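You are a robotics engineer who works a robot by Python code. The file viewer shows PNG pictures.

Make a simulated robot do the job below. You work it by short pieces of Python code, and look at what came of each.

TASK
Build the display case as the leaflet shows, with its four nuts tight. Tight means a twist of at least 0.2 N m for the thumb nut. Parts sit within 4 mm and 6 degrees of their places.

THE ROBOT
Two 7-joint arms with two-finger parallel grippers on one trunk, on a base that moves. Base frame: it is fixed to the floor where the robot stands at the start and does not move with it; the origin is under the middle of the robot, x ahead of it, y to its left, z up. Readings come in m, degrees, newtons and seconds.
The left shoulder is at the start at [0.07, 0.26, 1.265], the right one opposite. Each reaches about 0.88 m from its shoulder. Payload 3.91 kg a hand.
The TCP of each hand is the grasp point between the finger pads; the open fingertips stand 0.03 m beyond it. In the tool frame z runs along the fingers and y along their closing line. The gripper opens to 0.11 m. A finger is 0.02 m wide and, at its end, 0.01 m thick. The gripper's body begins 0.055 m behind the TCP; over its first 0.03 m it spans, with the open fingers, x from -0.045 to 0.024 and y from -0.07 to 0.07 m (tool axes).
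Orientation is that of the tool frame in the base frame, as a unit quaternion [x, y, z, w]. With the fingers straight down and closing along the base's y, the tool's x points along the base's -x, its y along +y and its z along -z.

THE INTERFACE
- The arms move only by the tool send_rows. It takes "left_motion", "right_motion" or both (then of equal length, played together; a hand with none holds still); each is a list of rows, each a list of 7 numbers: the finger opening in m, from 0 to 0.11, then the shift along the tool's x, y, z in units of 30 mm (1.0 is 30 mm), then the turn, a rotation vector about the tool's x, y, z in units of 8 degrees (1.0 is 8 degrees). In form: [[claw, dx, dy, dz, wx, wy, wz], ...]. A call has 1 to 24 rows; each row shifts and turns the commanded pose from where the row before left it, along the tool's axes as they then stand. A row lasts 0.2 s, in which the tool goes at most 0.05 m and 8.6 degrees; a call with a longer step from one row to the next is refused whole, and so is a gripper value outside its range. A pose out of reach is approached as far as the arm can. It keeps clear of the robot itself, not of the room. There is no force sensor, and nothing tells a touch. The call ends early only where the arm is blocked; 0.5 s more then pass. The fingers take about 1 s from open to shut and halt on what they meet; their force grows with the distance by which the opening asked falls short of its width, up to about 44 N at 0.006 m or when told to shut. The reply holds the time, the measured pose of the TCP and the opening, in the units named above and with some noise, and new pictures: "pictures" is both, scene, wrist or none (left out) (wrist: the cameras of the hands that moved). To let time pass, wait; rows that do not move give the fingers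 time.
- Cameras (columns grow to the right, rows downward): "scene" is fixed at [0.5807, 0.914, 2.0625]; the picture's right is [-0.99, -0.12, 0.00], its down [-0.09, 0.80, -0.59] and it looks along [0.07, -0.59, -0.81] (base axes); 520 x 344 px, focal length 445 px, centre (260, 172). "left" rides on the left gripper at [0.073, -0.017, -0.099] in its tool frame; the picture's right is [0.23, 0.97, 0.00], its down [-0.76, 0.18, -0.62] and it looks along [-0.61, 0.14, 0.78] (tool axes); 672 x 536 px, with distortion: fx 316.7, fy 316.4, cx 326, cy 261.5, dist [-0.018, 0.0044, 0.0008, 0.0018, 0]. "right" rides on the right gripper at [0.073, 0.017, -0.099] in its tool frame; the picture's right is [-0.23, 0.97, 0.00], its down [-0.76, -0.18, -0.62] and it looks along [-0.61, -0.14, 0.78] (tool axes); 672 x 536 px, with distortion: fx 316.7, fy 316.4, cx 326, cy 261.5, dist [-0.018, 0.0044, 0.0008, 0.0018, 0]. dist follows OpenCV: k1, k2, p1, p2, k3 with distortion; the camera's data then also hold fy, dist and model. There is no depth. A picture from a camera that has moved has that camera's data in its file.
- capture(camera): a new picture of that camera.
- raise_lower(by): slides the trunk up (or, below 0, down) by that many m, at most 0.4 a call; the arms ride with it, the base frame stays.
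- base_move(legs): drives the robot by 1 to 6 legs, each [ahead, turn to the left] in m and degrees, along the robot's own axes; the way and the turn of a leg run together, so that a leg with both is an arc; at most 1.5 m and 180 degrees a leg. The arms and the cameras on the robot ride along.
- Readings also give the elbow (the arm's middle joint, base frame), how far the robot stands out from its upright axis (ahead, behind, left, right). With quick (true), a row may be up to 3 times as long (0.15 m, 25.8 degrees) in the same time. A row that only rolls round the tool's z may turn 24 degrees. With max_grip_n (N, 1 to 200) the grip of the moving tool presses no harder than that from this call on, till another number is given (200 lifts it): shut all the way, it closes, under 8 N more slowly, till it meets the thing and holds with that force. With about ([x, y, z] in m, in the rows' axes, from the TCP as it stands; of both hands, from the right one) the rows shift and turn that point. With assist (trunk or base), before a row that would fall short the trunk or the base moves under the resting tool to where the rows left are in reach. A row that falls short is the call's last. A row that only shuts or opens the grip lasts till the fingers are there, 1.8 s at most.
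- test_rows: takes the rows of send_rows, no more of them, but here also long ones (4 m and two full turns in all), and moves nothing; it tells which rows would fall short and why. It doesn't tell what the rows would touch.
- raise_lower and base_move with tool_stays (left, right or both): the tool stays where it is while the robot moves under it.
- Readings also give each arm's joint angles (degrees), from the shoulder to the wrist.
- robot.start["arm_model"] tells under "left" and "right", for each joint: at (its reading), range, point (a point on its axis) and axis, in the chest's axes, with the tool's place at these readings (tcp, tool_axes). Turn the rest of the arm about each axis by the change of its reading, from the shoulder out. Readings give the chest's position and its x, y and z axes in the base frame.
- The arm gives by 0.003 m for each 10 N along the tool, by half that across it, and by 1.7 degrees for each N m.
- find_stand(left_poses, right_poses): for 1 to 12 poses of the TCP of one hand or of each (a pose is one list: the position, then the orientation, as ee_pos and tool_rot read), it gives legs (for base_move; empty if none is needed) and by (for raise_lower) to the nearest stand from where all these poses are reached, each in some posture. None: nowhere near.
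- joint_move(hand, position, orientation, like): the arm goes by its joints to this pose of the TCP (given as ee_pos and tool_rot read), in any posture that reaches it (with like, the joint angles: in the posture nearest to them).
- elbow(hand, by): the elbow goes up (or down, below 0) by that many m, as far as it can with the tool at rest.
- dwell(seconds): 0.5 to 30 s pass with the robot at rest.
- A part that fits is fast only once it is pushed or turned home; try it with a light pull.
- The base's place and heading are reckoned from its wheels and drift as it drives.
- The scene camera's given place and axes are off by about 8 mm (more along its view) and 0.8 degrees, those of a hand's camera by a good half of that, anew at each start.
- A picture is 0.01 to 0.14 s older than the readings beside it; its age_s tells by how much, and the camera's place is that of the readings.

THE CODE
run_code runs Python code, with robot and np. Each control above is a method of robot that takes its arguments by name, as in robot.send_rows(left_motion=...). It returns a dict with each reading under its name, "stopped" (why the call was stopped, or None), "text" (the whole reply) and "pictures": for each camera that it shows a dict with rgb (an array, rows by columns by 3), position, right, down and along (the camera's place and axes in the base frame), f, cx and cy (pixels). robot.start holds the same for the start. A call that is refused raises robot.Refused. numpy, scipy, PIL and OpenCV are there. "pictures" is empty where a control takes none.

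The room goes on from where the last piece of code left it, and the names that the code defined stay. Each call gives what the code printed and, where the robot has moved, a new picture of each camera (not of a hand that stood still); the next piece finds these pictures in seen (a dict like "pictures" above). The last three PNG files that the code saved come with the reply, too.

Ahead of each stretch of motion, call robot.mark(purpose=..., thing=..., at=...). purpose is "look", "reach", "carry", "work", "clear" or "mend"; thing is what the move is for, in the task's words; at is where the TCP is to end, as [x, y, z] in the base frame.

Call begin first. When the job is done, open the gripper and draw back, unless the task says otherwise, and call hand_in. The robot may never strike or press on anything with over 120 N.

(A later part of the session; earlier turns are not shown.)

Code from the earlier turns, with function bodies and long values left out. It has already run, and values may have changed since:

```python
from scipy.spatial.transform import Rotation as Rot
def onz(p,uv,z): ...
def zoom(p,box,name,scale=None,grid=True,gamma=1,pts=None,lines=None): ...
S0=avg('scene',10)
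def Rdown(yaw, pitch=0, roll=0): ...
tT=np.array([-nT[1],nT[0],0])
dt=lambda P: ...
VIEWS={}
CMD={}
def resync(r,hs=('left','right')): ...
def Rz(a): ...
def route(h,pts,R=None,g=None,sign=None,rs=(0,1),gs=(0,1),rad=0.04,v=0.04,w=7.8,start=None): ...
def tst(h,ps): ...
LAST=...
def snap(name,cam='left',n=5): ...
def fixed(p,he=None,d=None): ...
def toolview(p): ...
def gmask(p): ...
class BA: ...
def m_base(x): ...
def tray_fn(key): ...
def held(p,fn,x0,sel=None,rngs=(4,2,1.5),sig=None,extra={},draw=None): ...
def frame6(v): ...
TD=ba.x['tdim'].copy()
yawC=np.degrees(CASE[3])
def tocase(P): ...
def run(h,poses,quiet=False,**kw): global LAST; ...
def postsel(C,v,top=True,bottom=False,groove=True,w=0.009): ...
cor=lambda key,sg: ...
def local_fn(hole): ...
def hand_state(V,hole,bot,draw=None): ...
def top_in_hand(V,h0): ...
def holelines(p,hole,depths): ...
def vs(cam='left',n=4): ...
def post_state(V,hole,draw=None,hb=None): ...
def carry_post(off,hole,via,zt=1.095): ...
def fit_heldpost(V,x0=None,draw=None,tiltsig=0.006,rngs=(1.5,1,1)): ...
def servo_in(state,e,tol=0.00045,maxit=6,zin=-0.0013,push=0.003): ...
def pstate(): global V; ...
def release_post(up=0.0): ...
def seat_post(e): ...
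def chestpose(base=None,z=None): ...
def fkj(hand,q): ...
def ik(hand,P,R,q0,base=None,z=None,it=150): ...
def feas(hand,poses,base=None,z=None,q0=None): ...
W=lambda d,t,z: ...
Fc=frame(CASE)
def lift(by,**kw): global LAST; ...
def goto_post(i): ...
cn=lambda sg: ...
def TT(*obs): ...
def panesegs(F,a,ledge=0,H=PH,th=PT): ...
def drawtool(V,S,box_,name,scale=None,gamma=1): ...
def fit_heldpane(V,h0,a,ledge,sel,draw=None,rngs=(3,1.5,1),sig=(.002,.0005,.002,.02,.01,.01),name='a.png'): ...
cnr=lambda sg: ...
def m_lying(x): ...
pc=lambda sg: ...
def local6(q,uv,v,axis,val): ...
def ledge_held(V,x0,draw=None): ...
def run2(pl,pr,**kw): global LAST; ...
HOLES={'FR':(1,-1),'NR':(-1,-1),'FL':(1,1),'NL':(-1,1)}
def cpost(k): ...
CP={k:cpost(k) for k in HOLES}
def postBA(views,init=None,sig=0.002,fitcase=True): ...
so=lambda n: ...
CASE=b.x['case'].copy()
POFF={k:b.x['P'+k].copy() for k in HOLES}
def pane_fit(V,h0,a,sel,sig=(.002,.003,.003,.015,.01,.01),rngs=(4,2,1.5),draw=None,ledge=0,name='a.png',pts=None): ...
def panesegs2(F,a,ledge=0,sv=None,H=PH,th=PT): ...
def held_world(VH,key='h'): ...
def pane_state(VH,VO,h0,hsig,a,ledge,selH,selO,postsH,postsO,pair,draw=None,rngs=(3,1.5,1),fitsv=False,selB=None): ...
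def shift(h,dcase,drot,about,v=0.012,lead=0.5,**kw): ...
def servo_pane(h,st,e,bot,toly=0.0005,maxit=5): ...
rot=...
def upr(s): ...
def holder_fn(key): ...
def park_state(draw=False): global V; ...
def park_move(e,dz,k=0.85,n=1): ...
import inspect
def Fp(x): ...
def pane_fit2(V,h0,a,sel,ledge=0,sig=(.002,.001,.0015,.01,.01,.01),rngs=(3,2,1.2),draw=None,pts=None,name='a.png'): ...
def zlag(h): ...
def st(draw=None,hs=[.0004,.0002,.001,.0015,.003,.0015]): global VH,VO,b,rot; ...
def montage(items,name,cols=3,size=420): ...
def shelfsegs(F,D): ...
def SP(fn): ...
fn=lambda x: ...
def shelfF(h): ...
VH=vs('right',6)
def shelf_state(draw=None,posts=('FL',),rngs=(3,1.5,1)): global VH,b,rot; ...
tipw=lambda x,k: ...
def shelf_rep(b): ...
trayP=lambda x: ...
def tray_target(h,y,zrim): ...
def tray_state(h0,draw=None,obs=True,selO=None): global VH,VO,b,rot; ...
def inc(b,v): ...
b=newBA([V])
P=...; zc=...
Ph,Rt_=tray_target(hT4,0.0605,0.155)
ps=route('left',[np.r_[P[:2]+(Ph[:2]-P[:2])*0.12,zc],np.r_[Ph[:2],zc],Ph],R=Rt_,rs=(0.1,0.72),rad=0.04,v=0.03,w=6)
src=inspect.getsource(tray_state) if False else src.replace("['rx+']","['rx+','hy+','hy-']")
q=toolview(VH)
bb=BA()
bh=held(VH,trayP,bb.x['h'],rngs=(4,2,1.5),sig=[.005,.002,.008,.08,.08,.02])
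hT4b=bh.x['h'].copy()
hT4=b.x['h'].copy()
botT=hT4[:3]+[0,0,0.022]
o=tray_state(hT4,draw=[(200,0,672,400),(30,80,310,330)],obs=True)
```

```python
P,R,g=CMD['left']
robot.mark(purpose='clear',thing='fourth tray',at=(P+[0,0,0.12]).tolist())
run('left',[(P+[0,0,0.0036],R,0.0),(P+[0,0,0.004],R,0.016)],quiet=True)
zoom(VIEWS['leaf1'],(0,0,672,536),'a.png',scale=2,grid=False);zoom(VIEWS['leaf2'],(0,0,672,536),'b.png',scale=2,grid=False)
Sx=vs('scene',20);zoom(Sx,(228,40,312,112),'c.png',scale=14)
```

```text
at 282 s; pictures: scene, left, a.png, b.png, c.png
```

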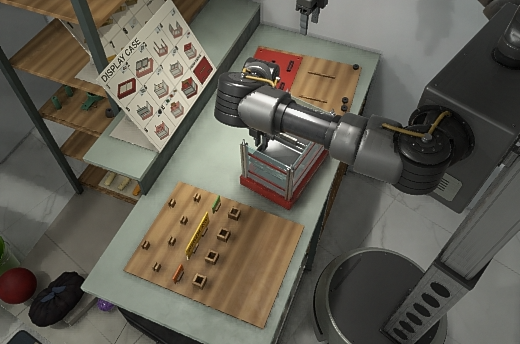

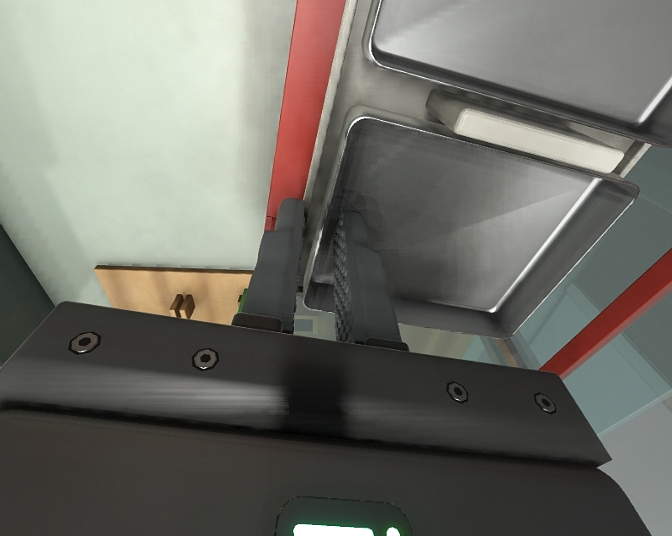

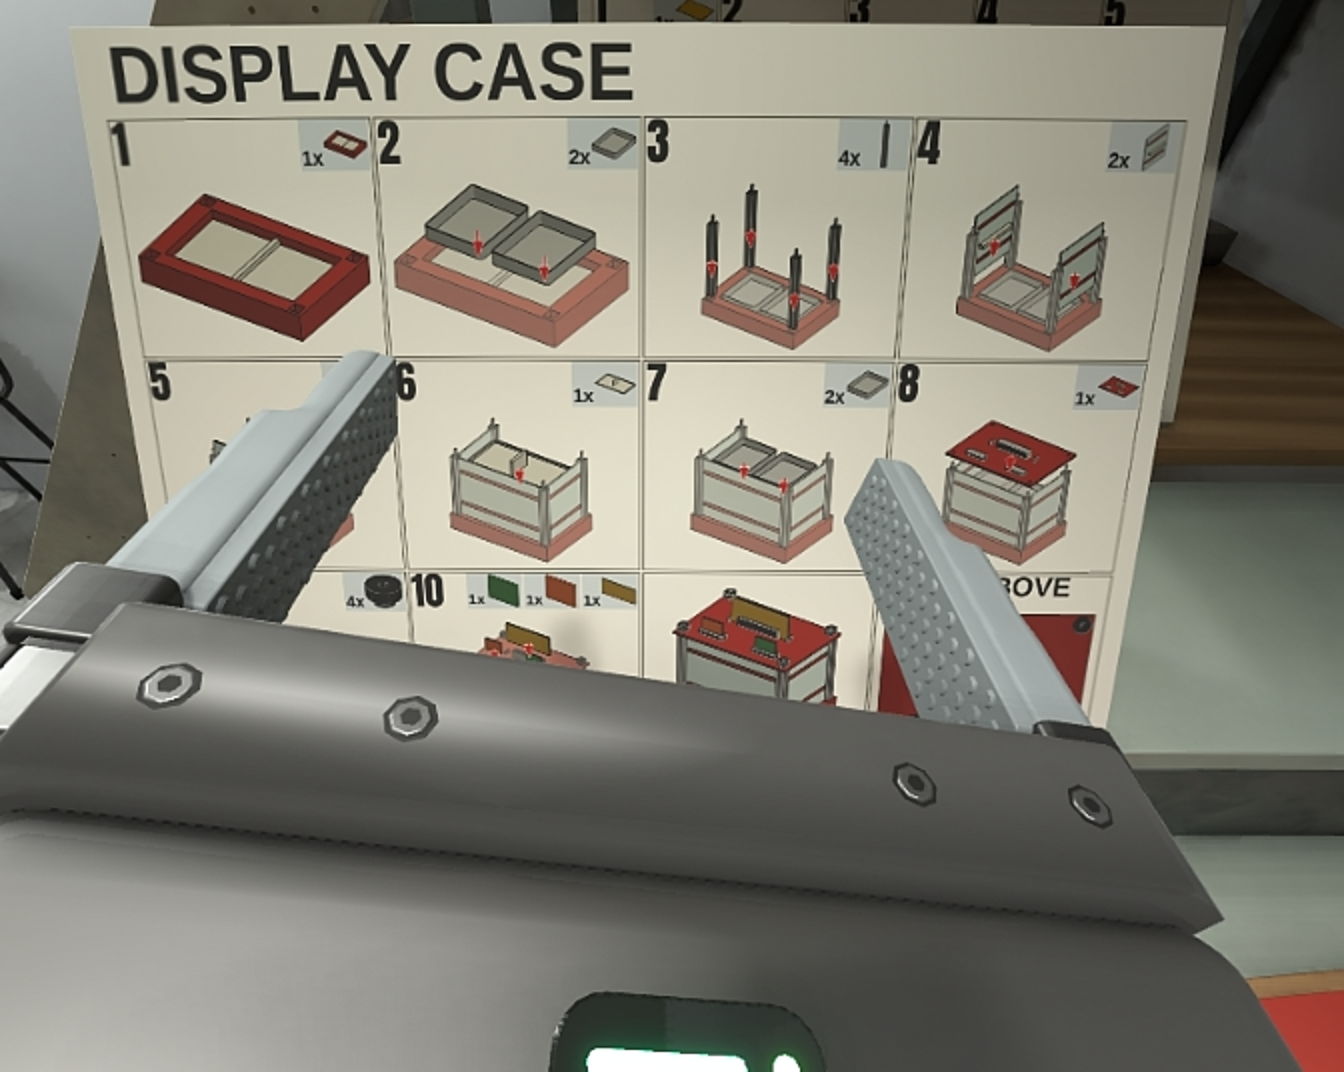

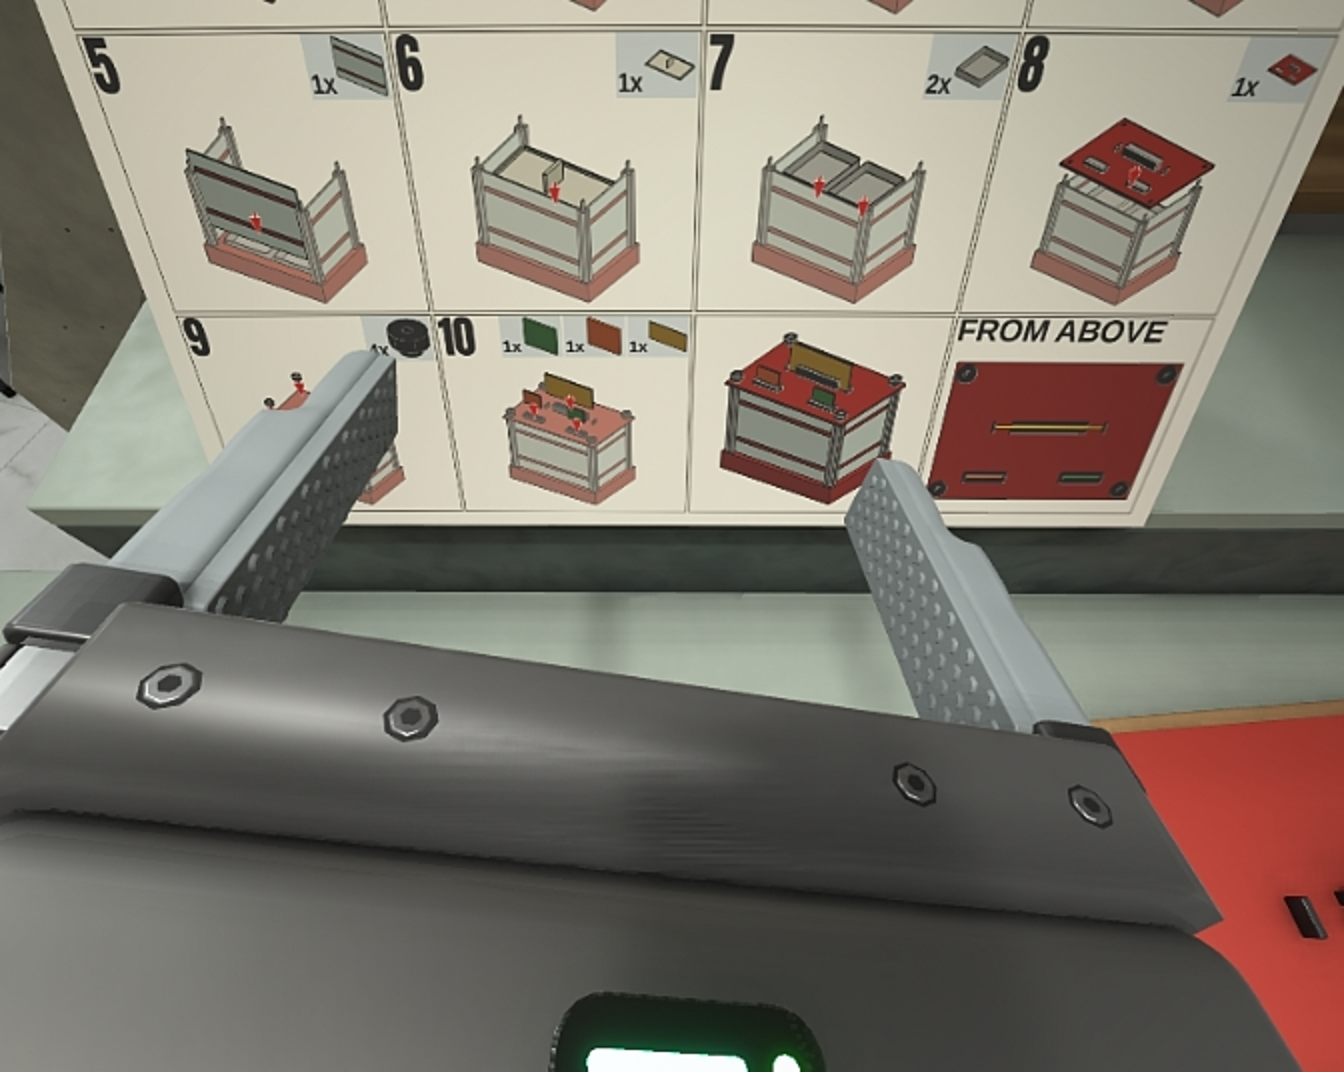

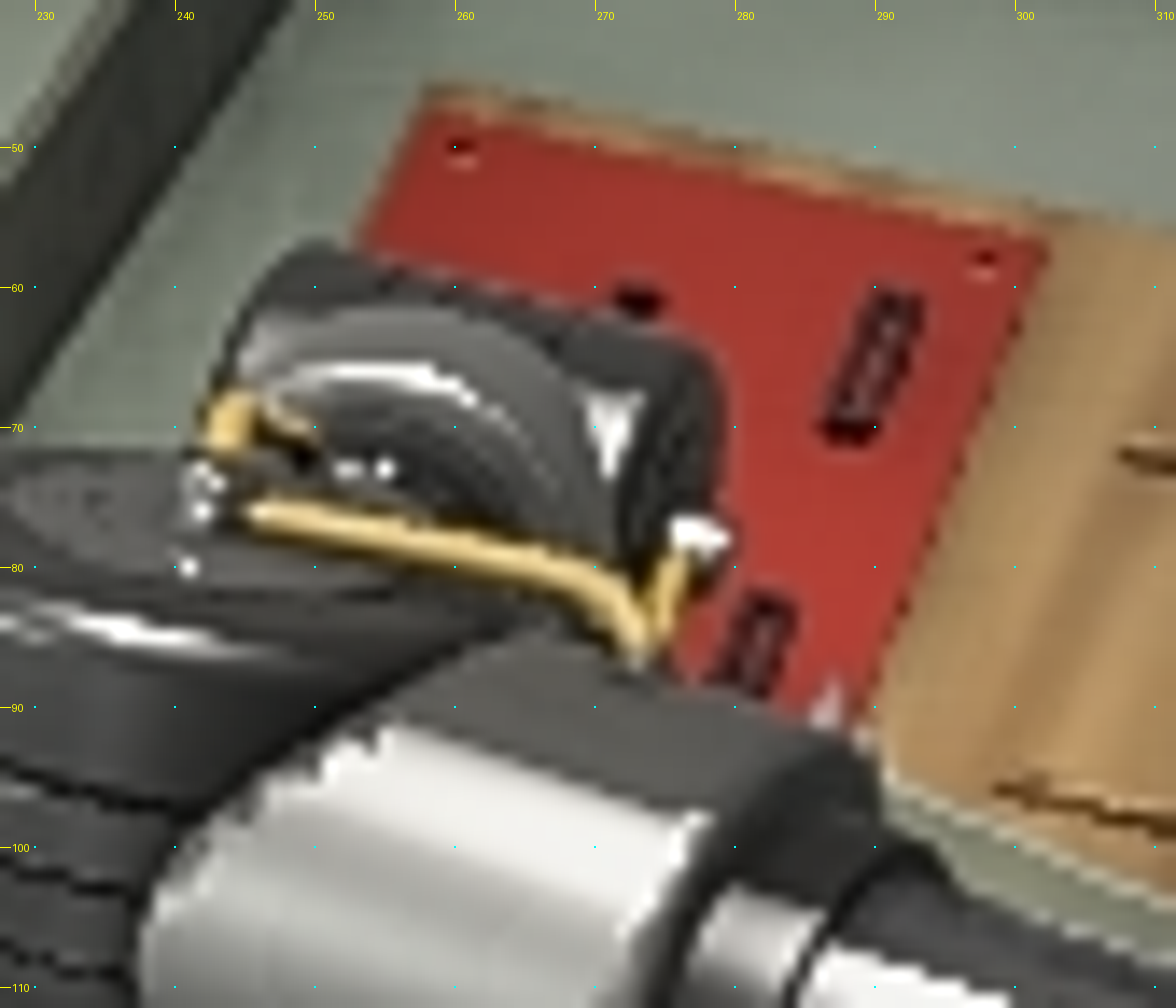

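```python
L2=VIEWS['leaf2']
montage([(L2,(568,85),45),(L2,(405,200),50),(L2,(530,215),70),(L2,(203,169),15),(L2,(287,212),42),(VIEWS['leaf1'],(505,228),35)],'a.png',cols=3,size=450)
S_=VIEWS['S4'];zoom(S_,(228,40,312,112),'b.png',scale=14)
qs=fixed(S_,d=S0['d']) if False else None
S_['d']=S0['d'];qs=fixed(S_)
hl=np.array([onz(qs,uv,0.855) for uv in [(260.4,50.3),(297.7,58.3),(241,91),(281,100.3)]]);print(dt(hl),dt(hl.mean(0)),hl.mean(0))
q=fixed(VIEWS['shelf1']);print('hole NL',dt(onz(q,(67.5,41),0.855)),'corner',dt(onz(q,(68,73),0.855)))
q=fixed(VIEWS['caseR5']);print('hole NL',dt(onz(q,(308.5,6.5),0.855)),'corner',dt(onz(q,(304,26),0.855)))
for uv in [(369,177),(404.5,162),(430.5,146),(576.5,80.5)]: X=onz(q,uv,0.860);print(X,dt(X))
```

```text
[[ 0.8736 -0.3482  0.855 ]
 [ 0.7144 -0.3596  0.855 ]
 [ 0.8533 -0.0994  0.855 ]
 [ 0.6945 -0.1109  0.855 ]] [[ 0.784  -0.2295  0.855 ]] [ 0.6978 -0.4246  0.855 ]
hole NL [[ 0.6953 -0.1056  0.855 ]] corner [[ 0.6791 -0.0926  0.855 ]]
hole NL [[ 0.6949 -0.1068  0.855 ]] corner [[ 0.6801 -0.0938  0.855 ]]
[ 0.422  -0.2211  0.86  ] [[ 0.4648 -0.1043  0.86  ]]
[ 0.4087 -0.2772  0.86  ] [[ 0.4665 -0.162   0.86  ]]
[ 0.4063 -0.3198  0.86  ] [[ 0.4752 -0.2038  0.86  ]]
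[ 0.3658 -0.5116  0.86  ] [[ 0.4857 -0.3995  0.86  ]]
at 282 s; pictures: a.png, b.png
```

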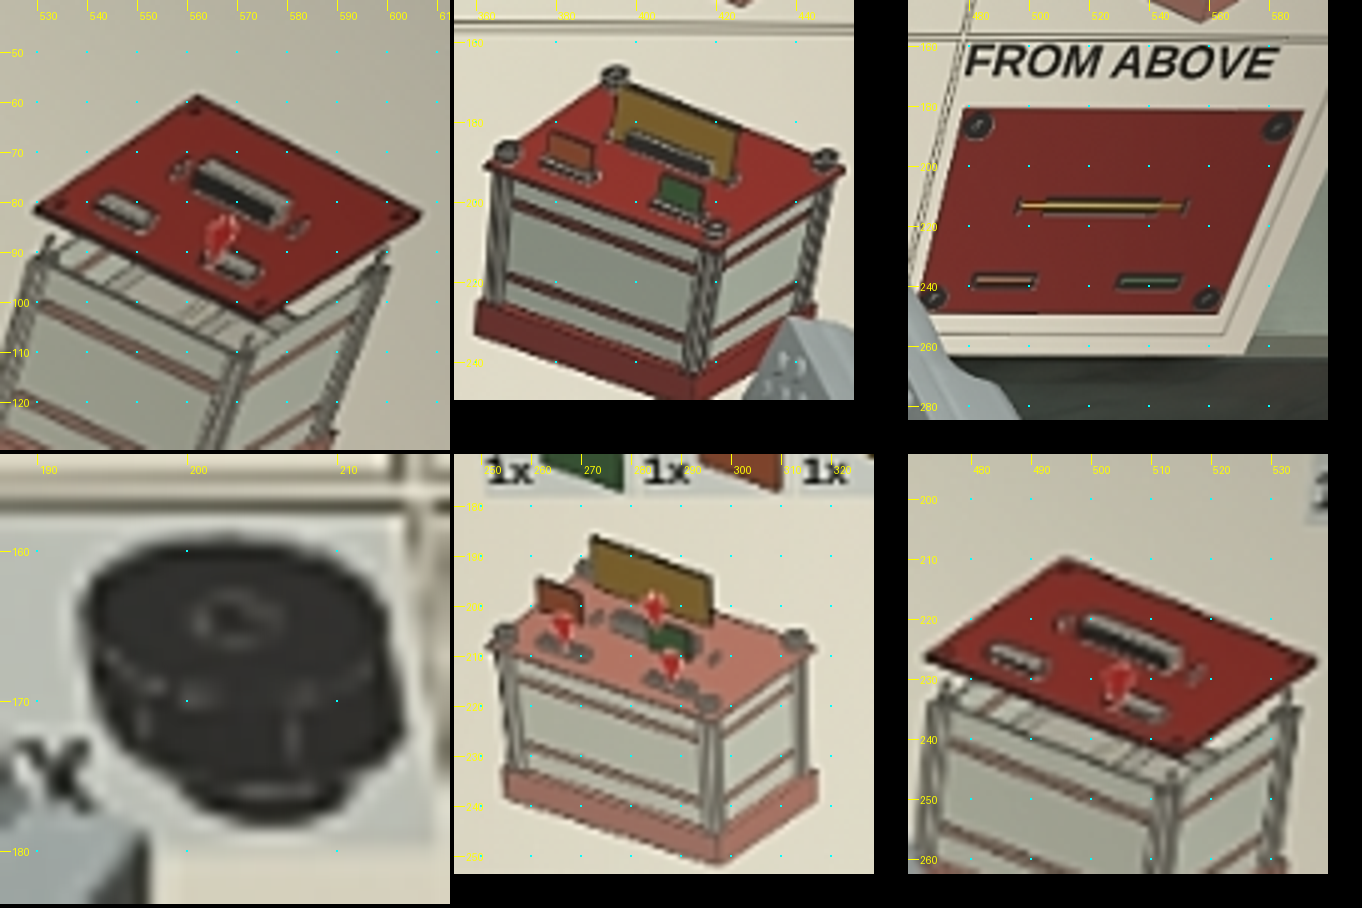

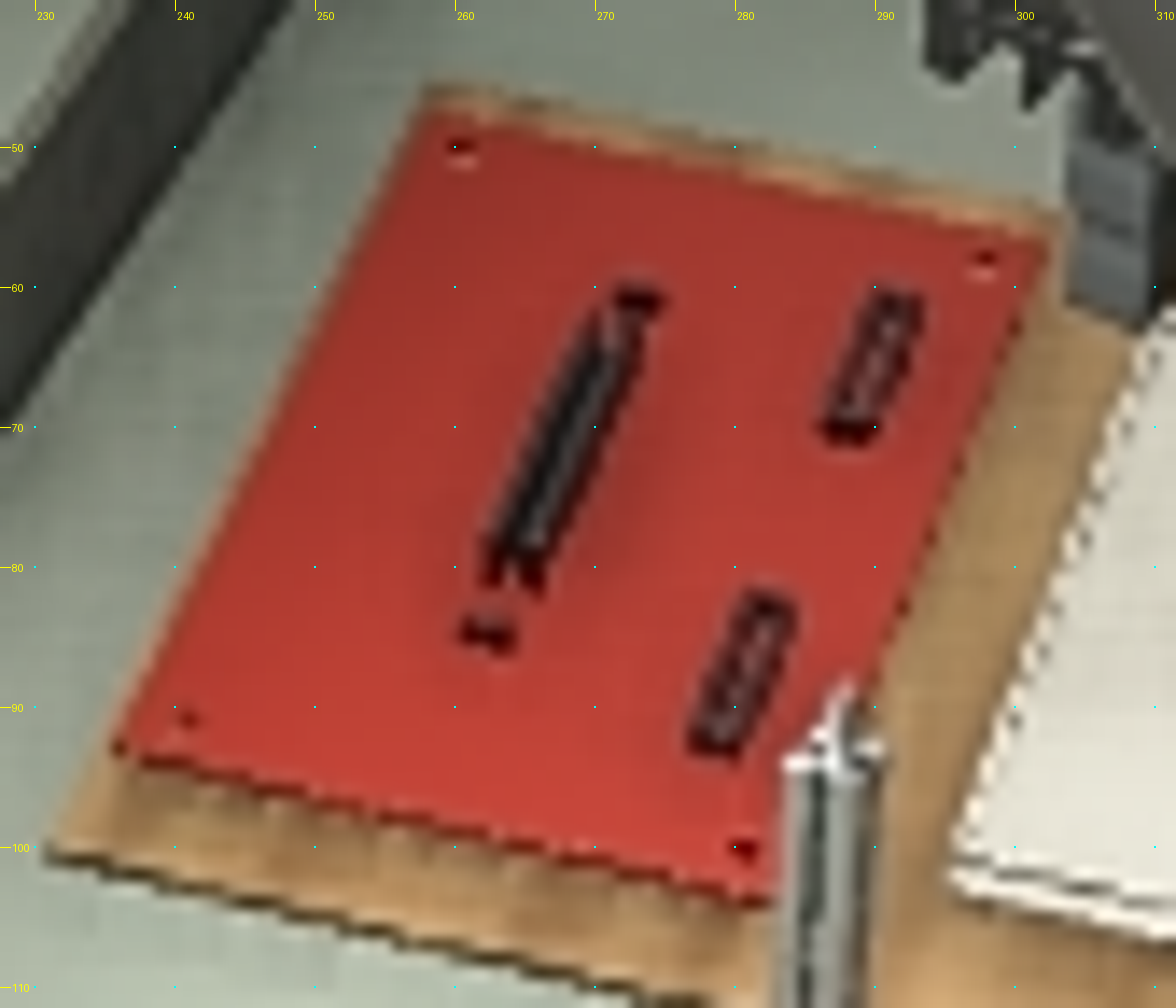

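```python
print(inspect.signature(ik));print(LAST['text'])
LID0=np.array([0.698,-0.422,0.855]);yL=-10.6
NUTS=[np.array(v) for v in ([0.422,-0.2211,0.86],[0.4087,-0.2772,0.86],[0.4063,-0.3198,0.86],[0.3658,-0.5116,0.86])]
Rl0=Rdown(yL-90);Rl1=Rdown(yawC-90)
PS=[('grip',LID0+[0,0,0.034],Rl0),('hov',LID0+[0,0,0.11],Rl0),('up',LID0+[-0.03,0.1,0.26],Rl0),('case',Fc([0,0,0.24]),Rl1),('seat',Fc([0,0,0.198]),Rl1)]
for hd in (-10,0,10,20):
  for z in (1.2,1.27,1.34):
    print(hd,z,feas('right',PS,base=[0.1476,0.2106,hd],z=z,q0=[90,20,-120,50,-50,20,-90]))
r=robot.find_stand(right_poses=[list(P)+list(Rot.from_matrix(R).as_quat()) for n,P,R in PS]);print(r['text'])
```

```text
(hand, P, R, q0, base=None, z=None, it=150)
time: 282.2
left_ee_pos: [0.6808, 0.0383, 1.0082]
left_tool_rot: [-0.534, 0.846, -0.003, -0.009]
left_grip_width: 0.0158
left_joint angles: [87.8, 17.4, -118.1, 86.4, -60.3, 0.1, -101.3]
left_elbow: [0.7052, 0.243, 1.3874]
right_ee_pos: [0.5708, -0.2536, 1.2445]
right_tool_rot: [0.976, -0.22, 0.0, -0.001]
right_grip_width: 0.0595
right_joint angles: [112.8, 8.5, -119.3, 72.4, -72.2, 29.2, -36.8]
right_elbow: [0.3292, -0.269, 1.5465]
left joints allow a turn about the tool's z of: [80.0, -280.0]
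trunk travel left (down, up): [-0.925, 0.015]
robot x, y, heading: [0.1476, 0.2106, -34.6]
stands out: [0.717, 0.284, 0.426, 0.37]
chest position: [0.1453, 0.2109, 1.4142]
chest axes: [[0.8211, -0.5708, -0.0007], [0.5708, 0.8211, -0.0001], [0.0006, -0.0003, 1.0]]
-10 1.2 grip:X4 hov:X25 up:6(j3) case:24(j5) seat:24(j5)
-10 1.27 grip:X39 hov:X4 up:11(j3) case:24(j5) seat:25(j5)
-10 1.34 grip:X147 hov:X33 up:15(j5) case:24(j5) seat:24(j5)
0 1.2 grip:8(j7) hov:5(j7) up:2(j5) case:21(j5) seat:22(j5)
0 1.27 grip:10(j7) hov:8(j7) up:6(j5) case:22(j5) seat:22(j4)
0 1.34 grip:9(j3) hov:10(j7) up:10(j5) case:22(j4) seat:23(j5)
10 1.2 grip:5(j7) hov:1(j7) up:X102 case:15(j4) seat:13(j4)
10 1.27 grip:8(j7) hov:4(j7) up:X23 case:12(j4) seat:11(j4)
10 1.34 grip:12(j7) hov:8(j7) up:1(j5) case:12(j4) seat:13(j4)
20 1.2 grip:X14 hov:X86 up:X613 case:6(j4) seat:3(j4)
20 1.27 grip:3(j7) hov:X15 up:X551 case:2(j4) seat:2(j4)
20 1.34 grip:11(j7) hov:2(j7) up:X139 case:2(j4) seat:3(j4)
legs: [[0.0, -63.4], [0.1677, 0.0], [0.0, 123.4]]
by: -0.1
at 282 s; pictures: scene
```

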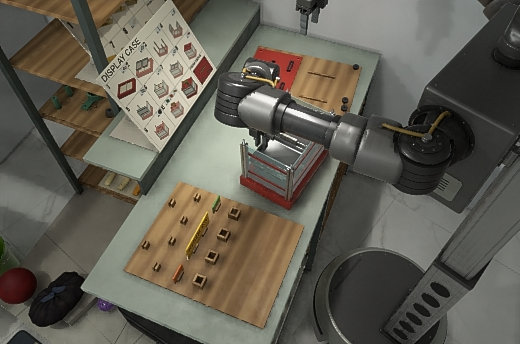

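```python
Rl0=Rdown(yL+90);Rl1=Rdown(yawC+90)
PS=[('grip',LID0+[0,0,0.034],Rl0),('hov',LID0+[0,0,0.13],Rl0),('up',LID0+[-0.02,0.08,0.26],Rl0),('case',Fc([0,0,0.24]),Rl1),('seat',Fc([0,0,0.198]),Rl1)]
PN=[('n%d'%i,NUTS[i]+[0,0,0.02],Rdown(170)) for i in range(4)]+[(k,Fc([0.0799*s[0],0.1249*s[1],0.21]),Rdown(170)) for k,s in HOLES.items()]
for hd in (-4,0,4,8):
  for z in (1.28,1.32,1.36):
    print(hd,z,feas('right',PS+PN,base=[0.1476,0.2106,hd],z=z,q0=[80,20,-120,50,-50,20,0]))
for hd in (0,4):
    print(feas('left',[('obs',Fc([0.0,0.30,0.26]),Rdown(yawC+225)),('obs2',Fc([-0.03,0.27,0.24]),Rdown(yawC+270))],base=[0.1476,0.2106,hd],z=1.33))
```

```text
-4 1.28 grip:14(j3) hov:14(j5) up:8(j5) case:23(j5) seat:23(j5) n0:14(j4) n1:19(j4) n2:22(j5) n3:26(j5) FR:17(j5) NR:X31 FL:22(j5) NL:24(j2)
-4 1.32 grip:6(j3) hov:18(j3) up:10(j5) case:23(j5) seat:23(j5) n0:19(j4) n1:24(j4) n2:29(j4) n3:34(j3) FR:18(j5) NR:X26 FL:22(j5) NL:23(j2)
-4 1.36 grip:X28 hov:16(j3) up:13(j5) case:23(j5) seat:23(j5) n0:25(j4) n1:29(j4) n2:35(j4) n3:34(j3) FR:19(j5) NR:X9 FL:22(j5) NL:23(j2)
0 1.28 grip:22(j5) hov:14(j5) up:6(j5) case:22(j5) seat:22(j4) n0:11(j4) n1:17(j4) n2:23(j4) n3:28(j5) FR:15(j5) NR:X69 FL:22(j5) NL:26(j5)
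0 1.32 grip:19(j3) hov:17(j5) up:8(j5) case:22(j4) seat:22(j5) n0:17(j4) n1:22(j4) n2:28(j4) n3:33(j3) FR:16(j5) NR:X64 FL:22(j5) NL:26(j5)
0 1.36 grip:9(j3) hov:21(j5) up:11(j5) case:22(j5) seat:22(j5) n0:23(j4) n1:28(j4) n2:33(j4) n3:34(j3) FR:17(j5) NR:X46 FL:22(j5) NL:25(j5)
4 1.28 grip:22(j5) hov:13(j5) up:3(j5) case:18(j4) seat:17(j4) n0:10(j4) n1:16(j4) n2:22(j4) n3:32(j5) FR:12(j5) NR:X106 FL:21(j5) NL:25(j4)
4 1.32 grip:26(j5) hov:16(j5) up:6(j5) case:17(j4) seat:18(j4) n0:16(j4) n1:21(j4) n2:27(j4) n3:30(j3) FR:14(j5) NR:X102 FL:22(j5) NL:25(j4)
4 1.36 grip:21(j3) hov:20(j5) up:9(j5) case:18(j4) seat:20(j4) n0:22(j4) n1:27(j4) n2:32(j4) n3:32(j3) FR:15(j5) NR:X83 FL:22(j5) NL:25(j5)
8 1.28 grip:22(j5) hov:11(j5) up:0(j5) case:14(j4) seat:13(j4) n0:9(j4) n1:15(j4) n2:21(j4) n3:32(j3) FR:9(j5) NR:X141 FL:21(j5) NL:21(j4)
8 1.32 grip:27(j5) hov:15(j5) up:2(j5) case:13(j4) seat:14(j4) n0:14(j4) n1:20(j4) n2:26(j4) n3:26(j3) FR:11(j5) NR:X137 FL:21(j5) NL:21(j4)
8 1.36 grip:29(j3) hov:20(j5) up:5(j5) case:14(j4) seat:16(j4) n0:20(j4) n1:26(j4) n2:31(j4) n3:29(j3) FR:13(j5) NR:X119 FL:22(j5) NL:22(j4)
obs:22(j5) obs2:23(j5)
obs:19(j2) obs2:21(j2)
at 282 s; pictures: none, as the robot has not moved
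```

```python
BASE0=np.array([0.1476,0.2106,0]);DTURN=33.6
Pobs=Fc([-0.06,0.26,0.25]);Robs=Rdown(yawC+290,25)
Ppre=BASE0+Rz(-DTURN)@(Pobs-BASE0);Rpre=Rz(-DTURN)@Robs
print(Ppre,tocase(Ppre),feas('left',[('pre',Ppre,Rpre)],q0=[100,20,-118,110,-60,0,60]),feas('left',[('obs',Pobs,Robs)],base=[0.1476,0.2106,-1],z=1.31,q0=[100,20,-118,110,-60,0,60]))
P,R,g=CMD['left']
ps=route('left',[P+[0,0,0.115],Ppre],R=Rpre,rs=(0.45,1),rad=0.03,g=0.09,gs=(0.5,1),sign=None,w=8)
tst('left',ps)
for p_ in ps[::2]: print(tocase(p_[0]).round(3),np.degrees(np.arctan2(-p_[1][1,0],-p_[1][0,0])).round(0),tocase(p_[0]+p_[1]@[0.073,-0.017,-0.099]).round(3))
```

```text
[ 0.6052 -0.0189  1.1332] [ 0.0202 -0.0246  0.2501] pre:35(j5) obs:33(j5)
24 every row is in reach
[0.065 0.061 0.14 ] 65.0 [ 0.082 -0.01   0.241]
[0.065 0.061 0.205] 65.0 [ 0.082 -0.01   0.305]
[0.064 0.06  0.227] 77.0 [ 0.098 -0.003  0.328]
[0.061 0.055 0.235] 93.0 [0.113 0.007 0.338]
[0.058 0.048 0.241] 108.0 [0.123 0.019 0.343]
[0.053 0.039 0.244] 124.0 [0.128 0.032 0.343]
[0.048 0.03  0.245] 139.0 [0.128 0.046 0.339]
[0.044 0.021 0.246] 154.0 [0.122 0.06  0.334]
[0.039 0.012 0.247] 169.0 [0.111 0.072 0.328]
[0.034 0.003 0.248] -177.0 [0.095 0.081 0.322]
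[ 0.03  -0.006  0.249] -162.0 [0.075 0.087 0.316]
[ 0.025 -0.016  0.249] -146.0 [0.053 0.088 0.312]
[ 0.021 -0.023  0.25 ] -132.0 [0.033 0.085 0.309]
at 282 s; pictures: scene
```

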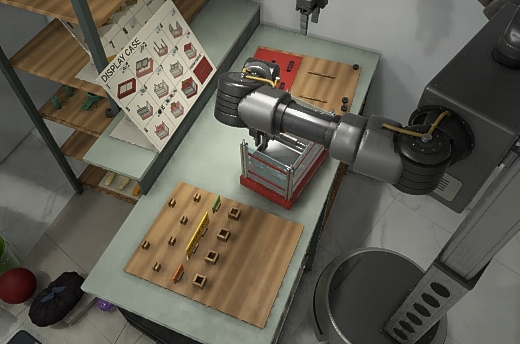

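```python
P,R,g=CMD['left']
Pq=Fc([0.035,0.15,0.25])
robot.mark(purpose='clear',thing='fourth tray',at=Pq.tolist())
run('left',route('left',[P+[0,0,0.122],Pq],rad=0.03,g=0.03,gs=(0.5,1)))
VRpre=snap('preturnR','right',6);Spre=snap('preturnS','scene',20);VLpre=snap('preturnL','left',6)
b=postBA([(VRpre,['FR'],['ox+'])],POFF,0.0003);b.par('tdim',TD,1e-5)
for k,y in (('tl',0.0575),('tr',-0.0575)):
    b.par(k,np.r_[Fc([0,y,0.1045]),CASE[3]],[.003,.003,.0006,.02]);b.add(VRpre,tray_fn(k))
b.fit((3,2,1.2));print(inc(b,b.x['tl']),inc(b,b.x['tr']));b.draw(VRpre,(30,80,310,330),'a.png')
zoom(Spre,(220,60,360,220),'b.png',scale=6)
```

```text
left t 284.6 pos [0.6922, 0.1323, 1.1312] err mm [-1.6 -0.1 -2. ] deg [ 0.21 -0.29 -0.29] grip 0.0329 q [103.0, 34.1, -115.0, 109.8, -69.2, 4.4, -96.6] chest z 1.4137 
    cam-cmd [-2.5 -0.6 -2.3] [ 0.2  -0.21 -0.05]
preturnR cam-cmd [-0.7 -1.2 -0.3] [0.02 0.01 0.12]
preturnL cam-cmd [-2.9 -1.  -2.6] [ 0.2  -0.21 -0.05]
[ -0.1  58.2 104.7  -0.4] [  0.5 -57.3 104.3   0.2]
at 285 s; pictures: scene, left, a.png, b.png
```

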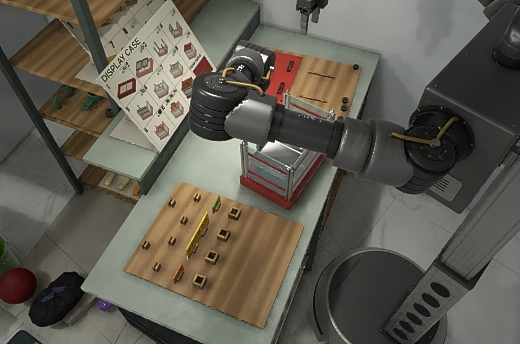

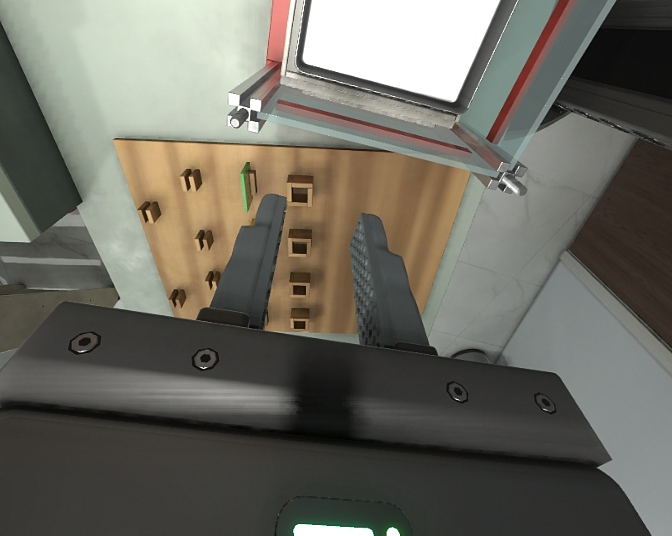

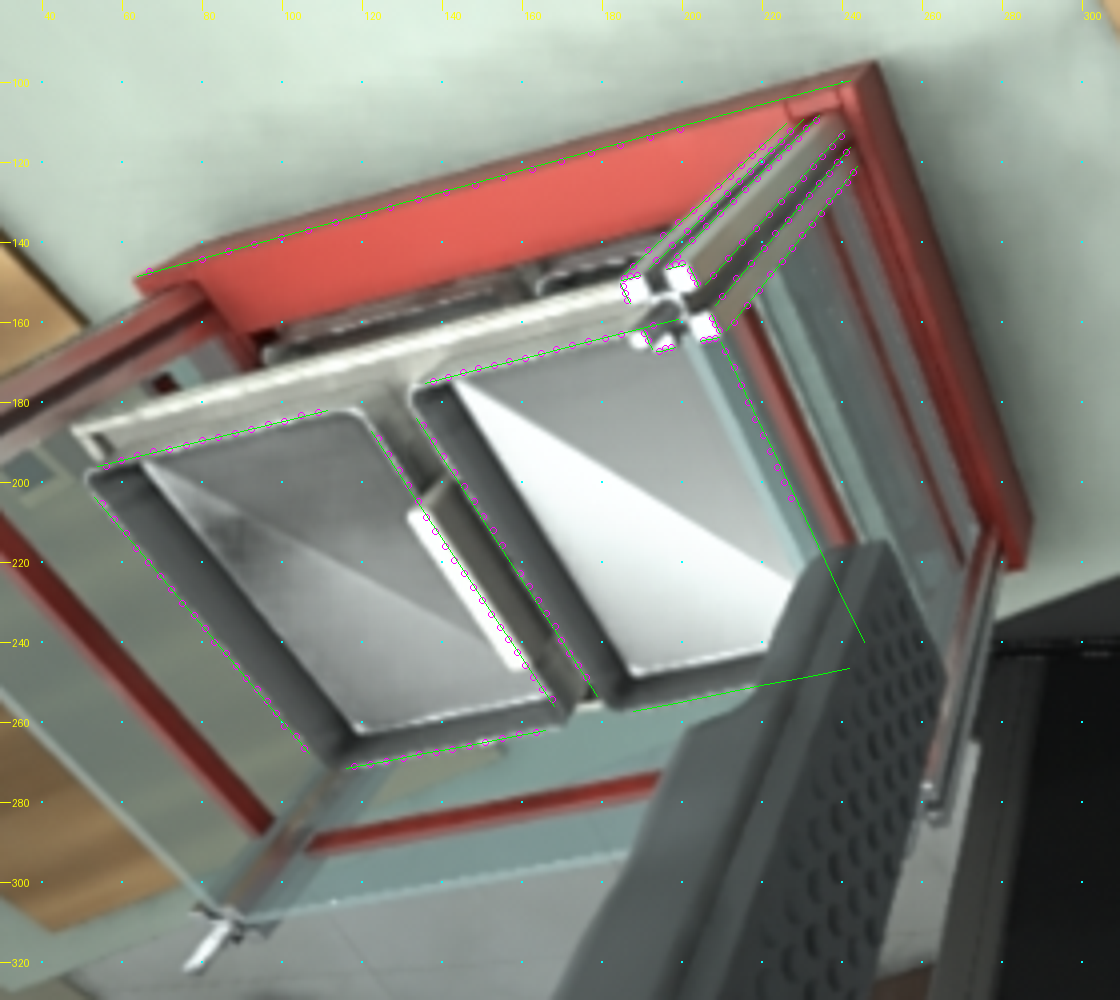

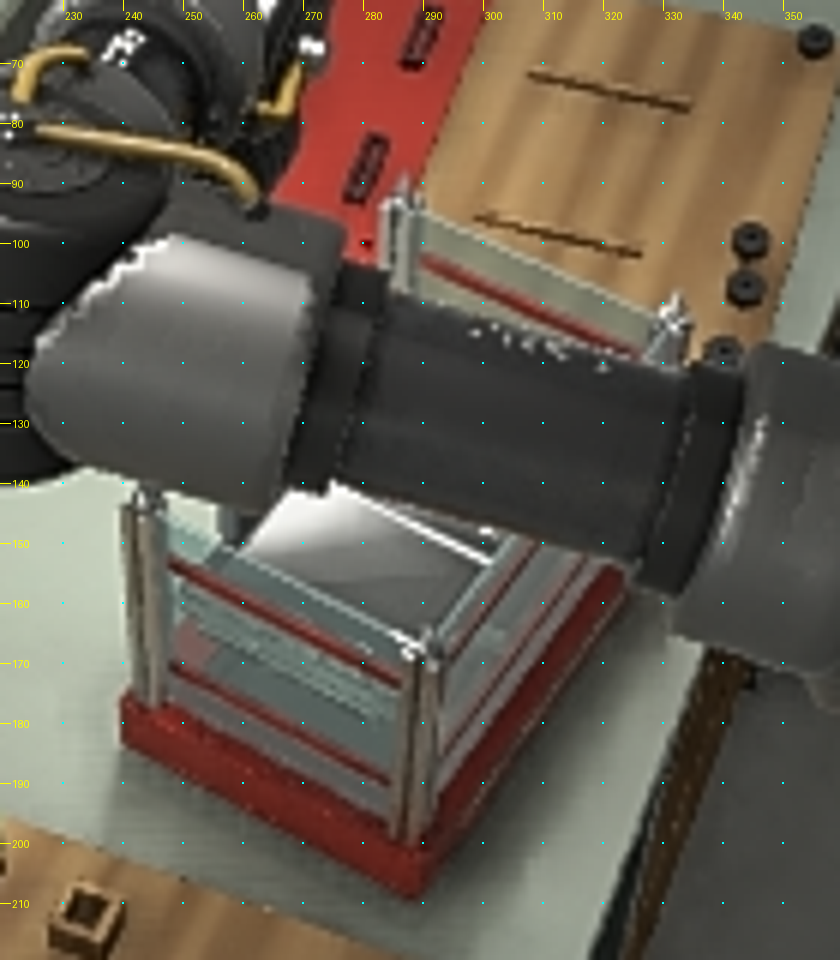

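```python
robot.mark(purpose='reach',thing='lid',at=(LID0+[0,0,0.034]).tolist())
r=robot.base_move(legs=[[0.0,33.6]],tool_stays='right');LAST=r;print(r['text'])
if not r['stopped']:
    r=robot.raise_lower(by=-0.10);LAST=r;print(r['stopped'],r['chest position'],r['right_ee_pos'],r['left_ee_pos'])
gL,gR=CMD['left'][2],CMD['right'][2]
resync(r);CMD['left'][2]=gL;CMD['right'][2]=gR
VR=snap('postturnR','right',6);VL=snap('postturnL','left',6);Sx=snap('postturnS','scene',20)
zoom(VR,(0,0,672,400),'a.png',scale=2);zoom(VL,(0,0,672,400),'b.png',scale=2);zoom(Sx,(0,0,520,344),'c.png',scale=2,grid=False)
print(Sx['position'],Spre['position'])
```

```text
time: 290.4
left_ee_pos: [0.6445, 0.4513, 1.1309]
left_tool_rot: [0.756, -0.655, 0.004, 0.006]
left_grip_width: 0.0298
left_joint angles: [102.7, 34.2, -114.6, 109.6, -69.6, 4.4, -96.8]
left_elbow: [0.5482, 0.6526, 1.4756]
right_ee_pos: [0.5706, -0.2531, 1.2442]
right_tool_rot: [0.975, -0.221, -0.003, 0.0]
right_grip_width: 0.0595
right_joint angles: [127.9, 62.6, -123.6, 113.3, -84.4, 15.8, -19.2]
right_elbow: [0.3698, -0.3771, 1.5208]
trunk travel left (down, up): [-0.926, 0.014]
robot x, y, heading: [0.1408, 0.2127, -0.9]
stands out: [0.554, 0.284, 0.526, 0.664]
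chest position: [0.1449, 0.2112, 1.4159]
chest axes: [[0.9998, -0.0189, -0.0003], [0.0189, 0.9998, -0.0002], [0.0003, 0.0002, 1.0]]
None [0.1442, 0.2102, 1.3149] [0.5713, -0.2534, 1.1452] [0.6449, 0.45, 1.0323]
postturnR cam-cmd [-0.6 -1.1  0.5] [-0.1  -0.15 -0.15]
postturnL cam-cmd [-0.3  0.2 -0.2] [ 0.02 -0.11  0.08]
[0.5807 0.914  2.0625] [0.5807 0.914  2.0625]
at 292 s; pictures: scene, right, left, a.png, b.png, c.png
```

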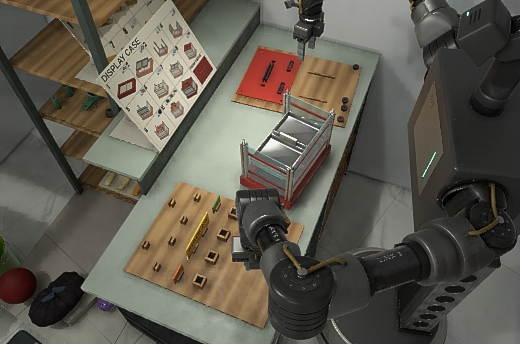

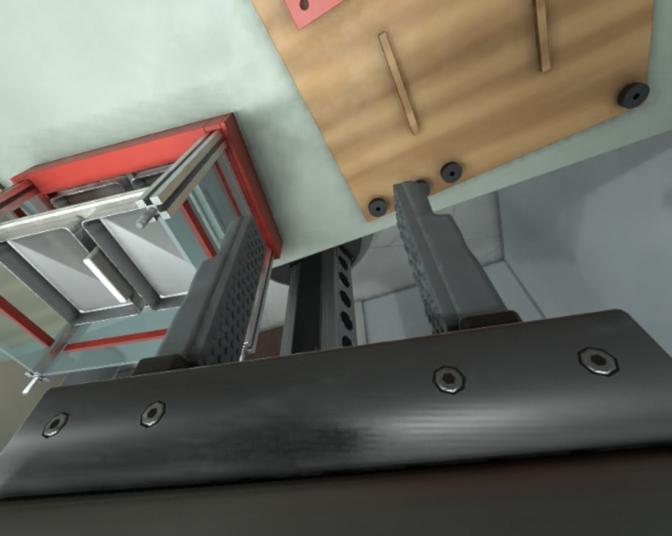

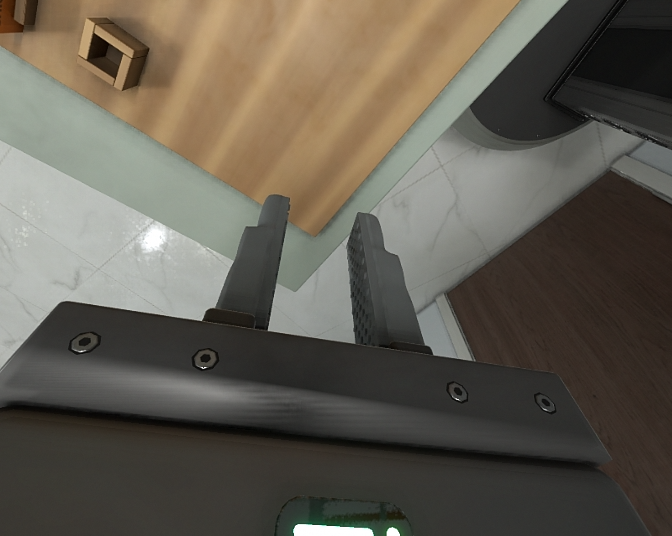

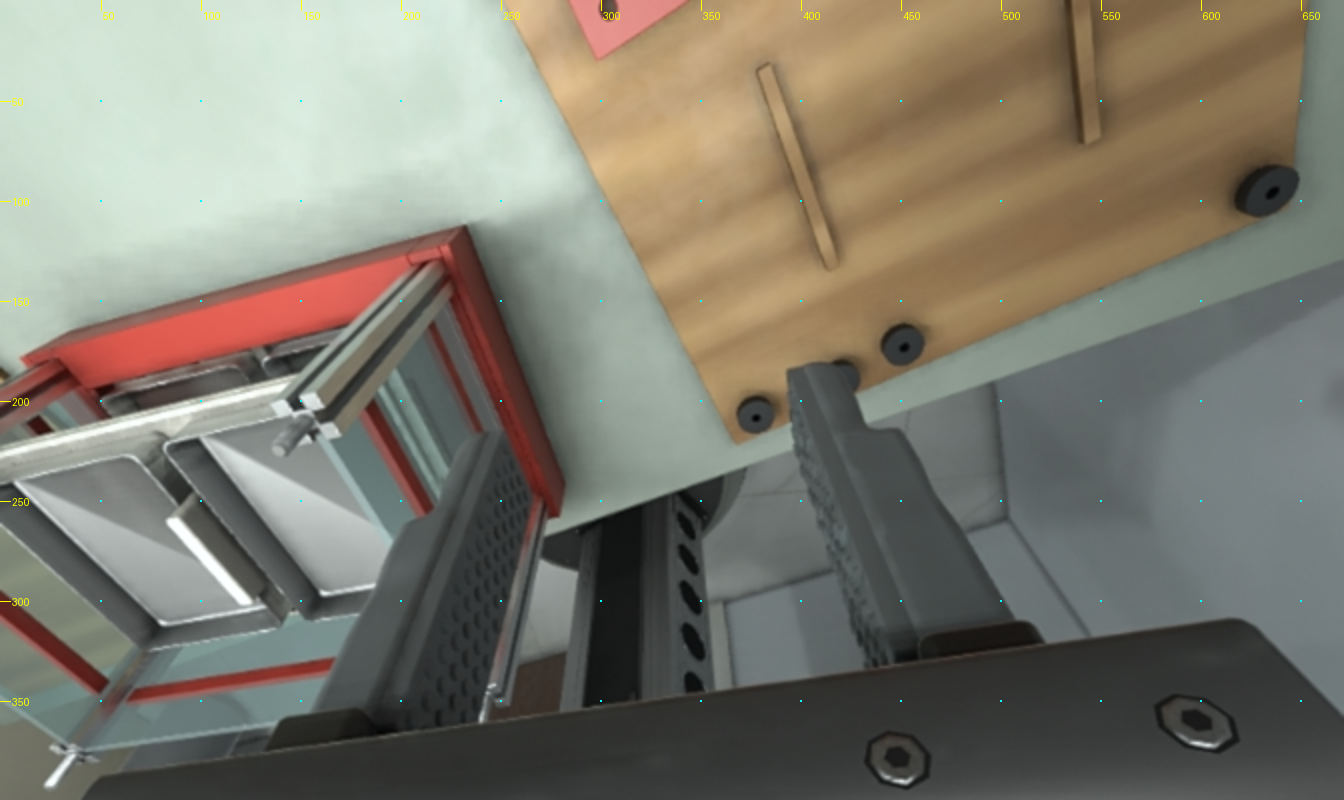

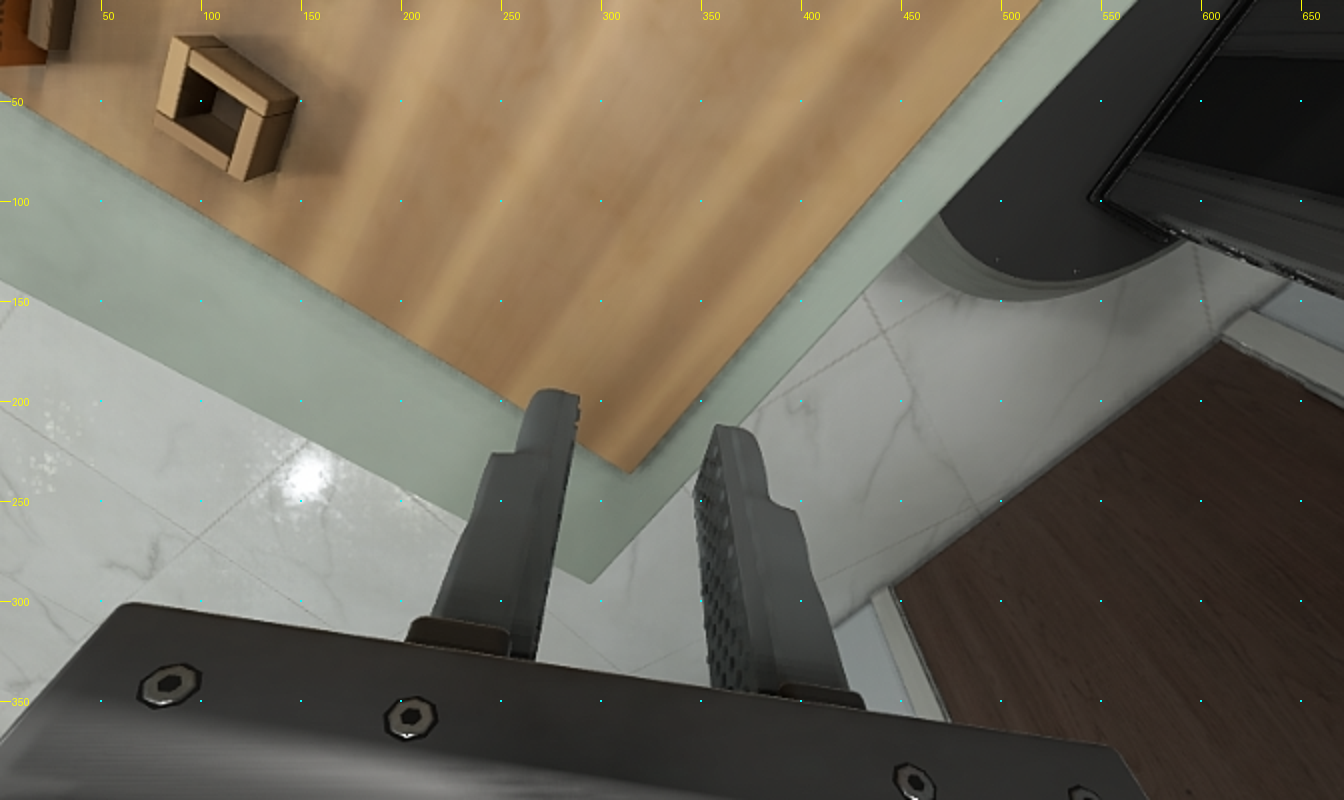

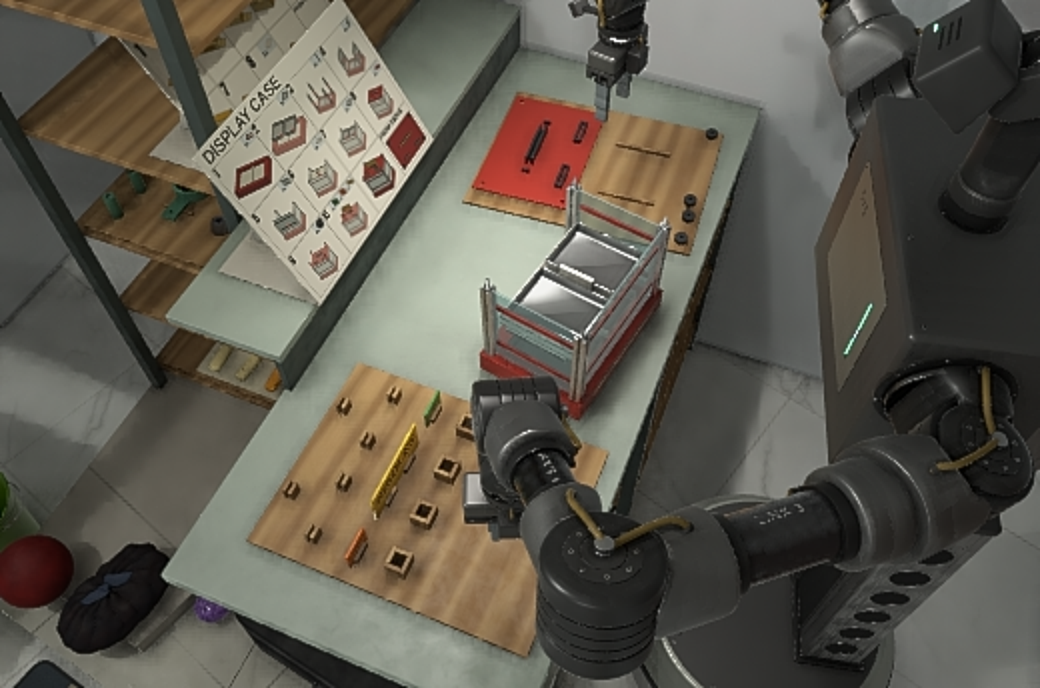

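```python
CASE_old=CASE.copy()
def case_fit(views,sig=(.006,.006,.001,.015),rngs=(6,3,1.5,1),trays=False):
    b=postBA([(v[0],[],None) for v in views],POFF,0.0002);b.par('case',CASE,list(sig))
    for p,ks,bs in views:
        if bs: b.add(p,m_base,bs)
        for k in ks: b.add(p,CP[k][1],postsel(b.posed(p)['position'],CP[k][0](b.x)))
    b.fit(rngs);print('case',b.x['case'],'d mm',((b.x['case']-CASE)*1000).round(1),'sd',(b.sd['case']*1000).round(1),[(len(d),round(float(np.sqrt(np.mean(d**2))),2)) for d in b.res(b.x,True)])
    return b
bpre=case_fit([(VRpre,['FR','NL','FL'],['ox+','oy-'])])
b=case_fit([(VR,['FR','NL','FL'],['ox+','oy-'])]);b.draw(VR,(0,90,310,400),'a.png')
Hl=LID0+[0,-0.0,0.135]+0.035*tT*-1
ps=route('right',[Hl+[0,0,0.04],Hl],R=Rdown(yL+90),rs=(0.1,0.9),rad=0.05,g=0.05)
tst('right',ps)
```

```text
case [ 0.5996  0.0104  0.8826 -0.4445] d mm [ 2.  -1.6 -0.5  1.5] sd [1.  0.8 0.7 2.2] [(27, 0.36), (97, 0.26), (74, 0.26), (78, 0.31)]
case [ 0.5987  0.0103  0.8823 -0.4436] d mm [ 1.1 -1.8 -0.7  2.4] sd [0.9 0.8 0.7 2.2] [(35, 0.36), (146, 0.25), (50, 0.3), (21, 0.28)]
14 every row is in reach
at 292 s; pictures: scene, a.png
```

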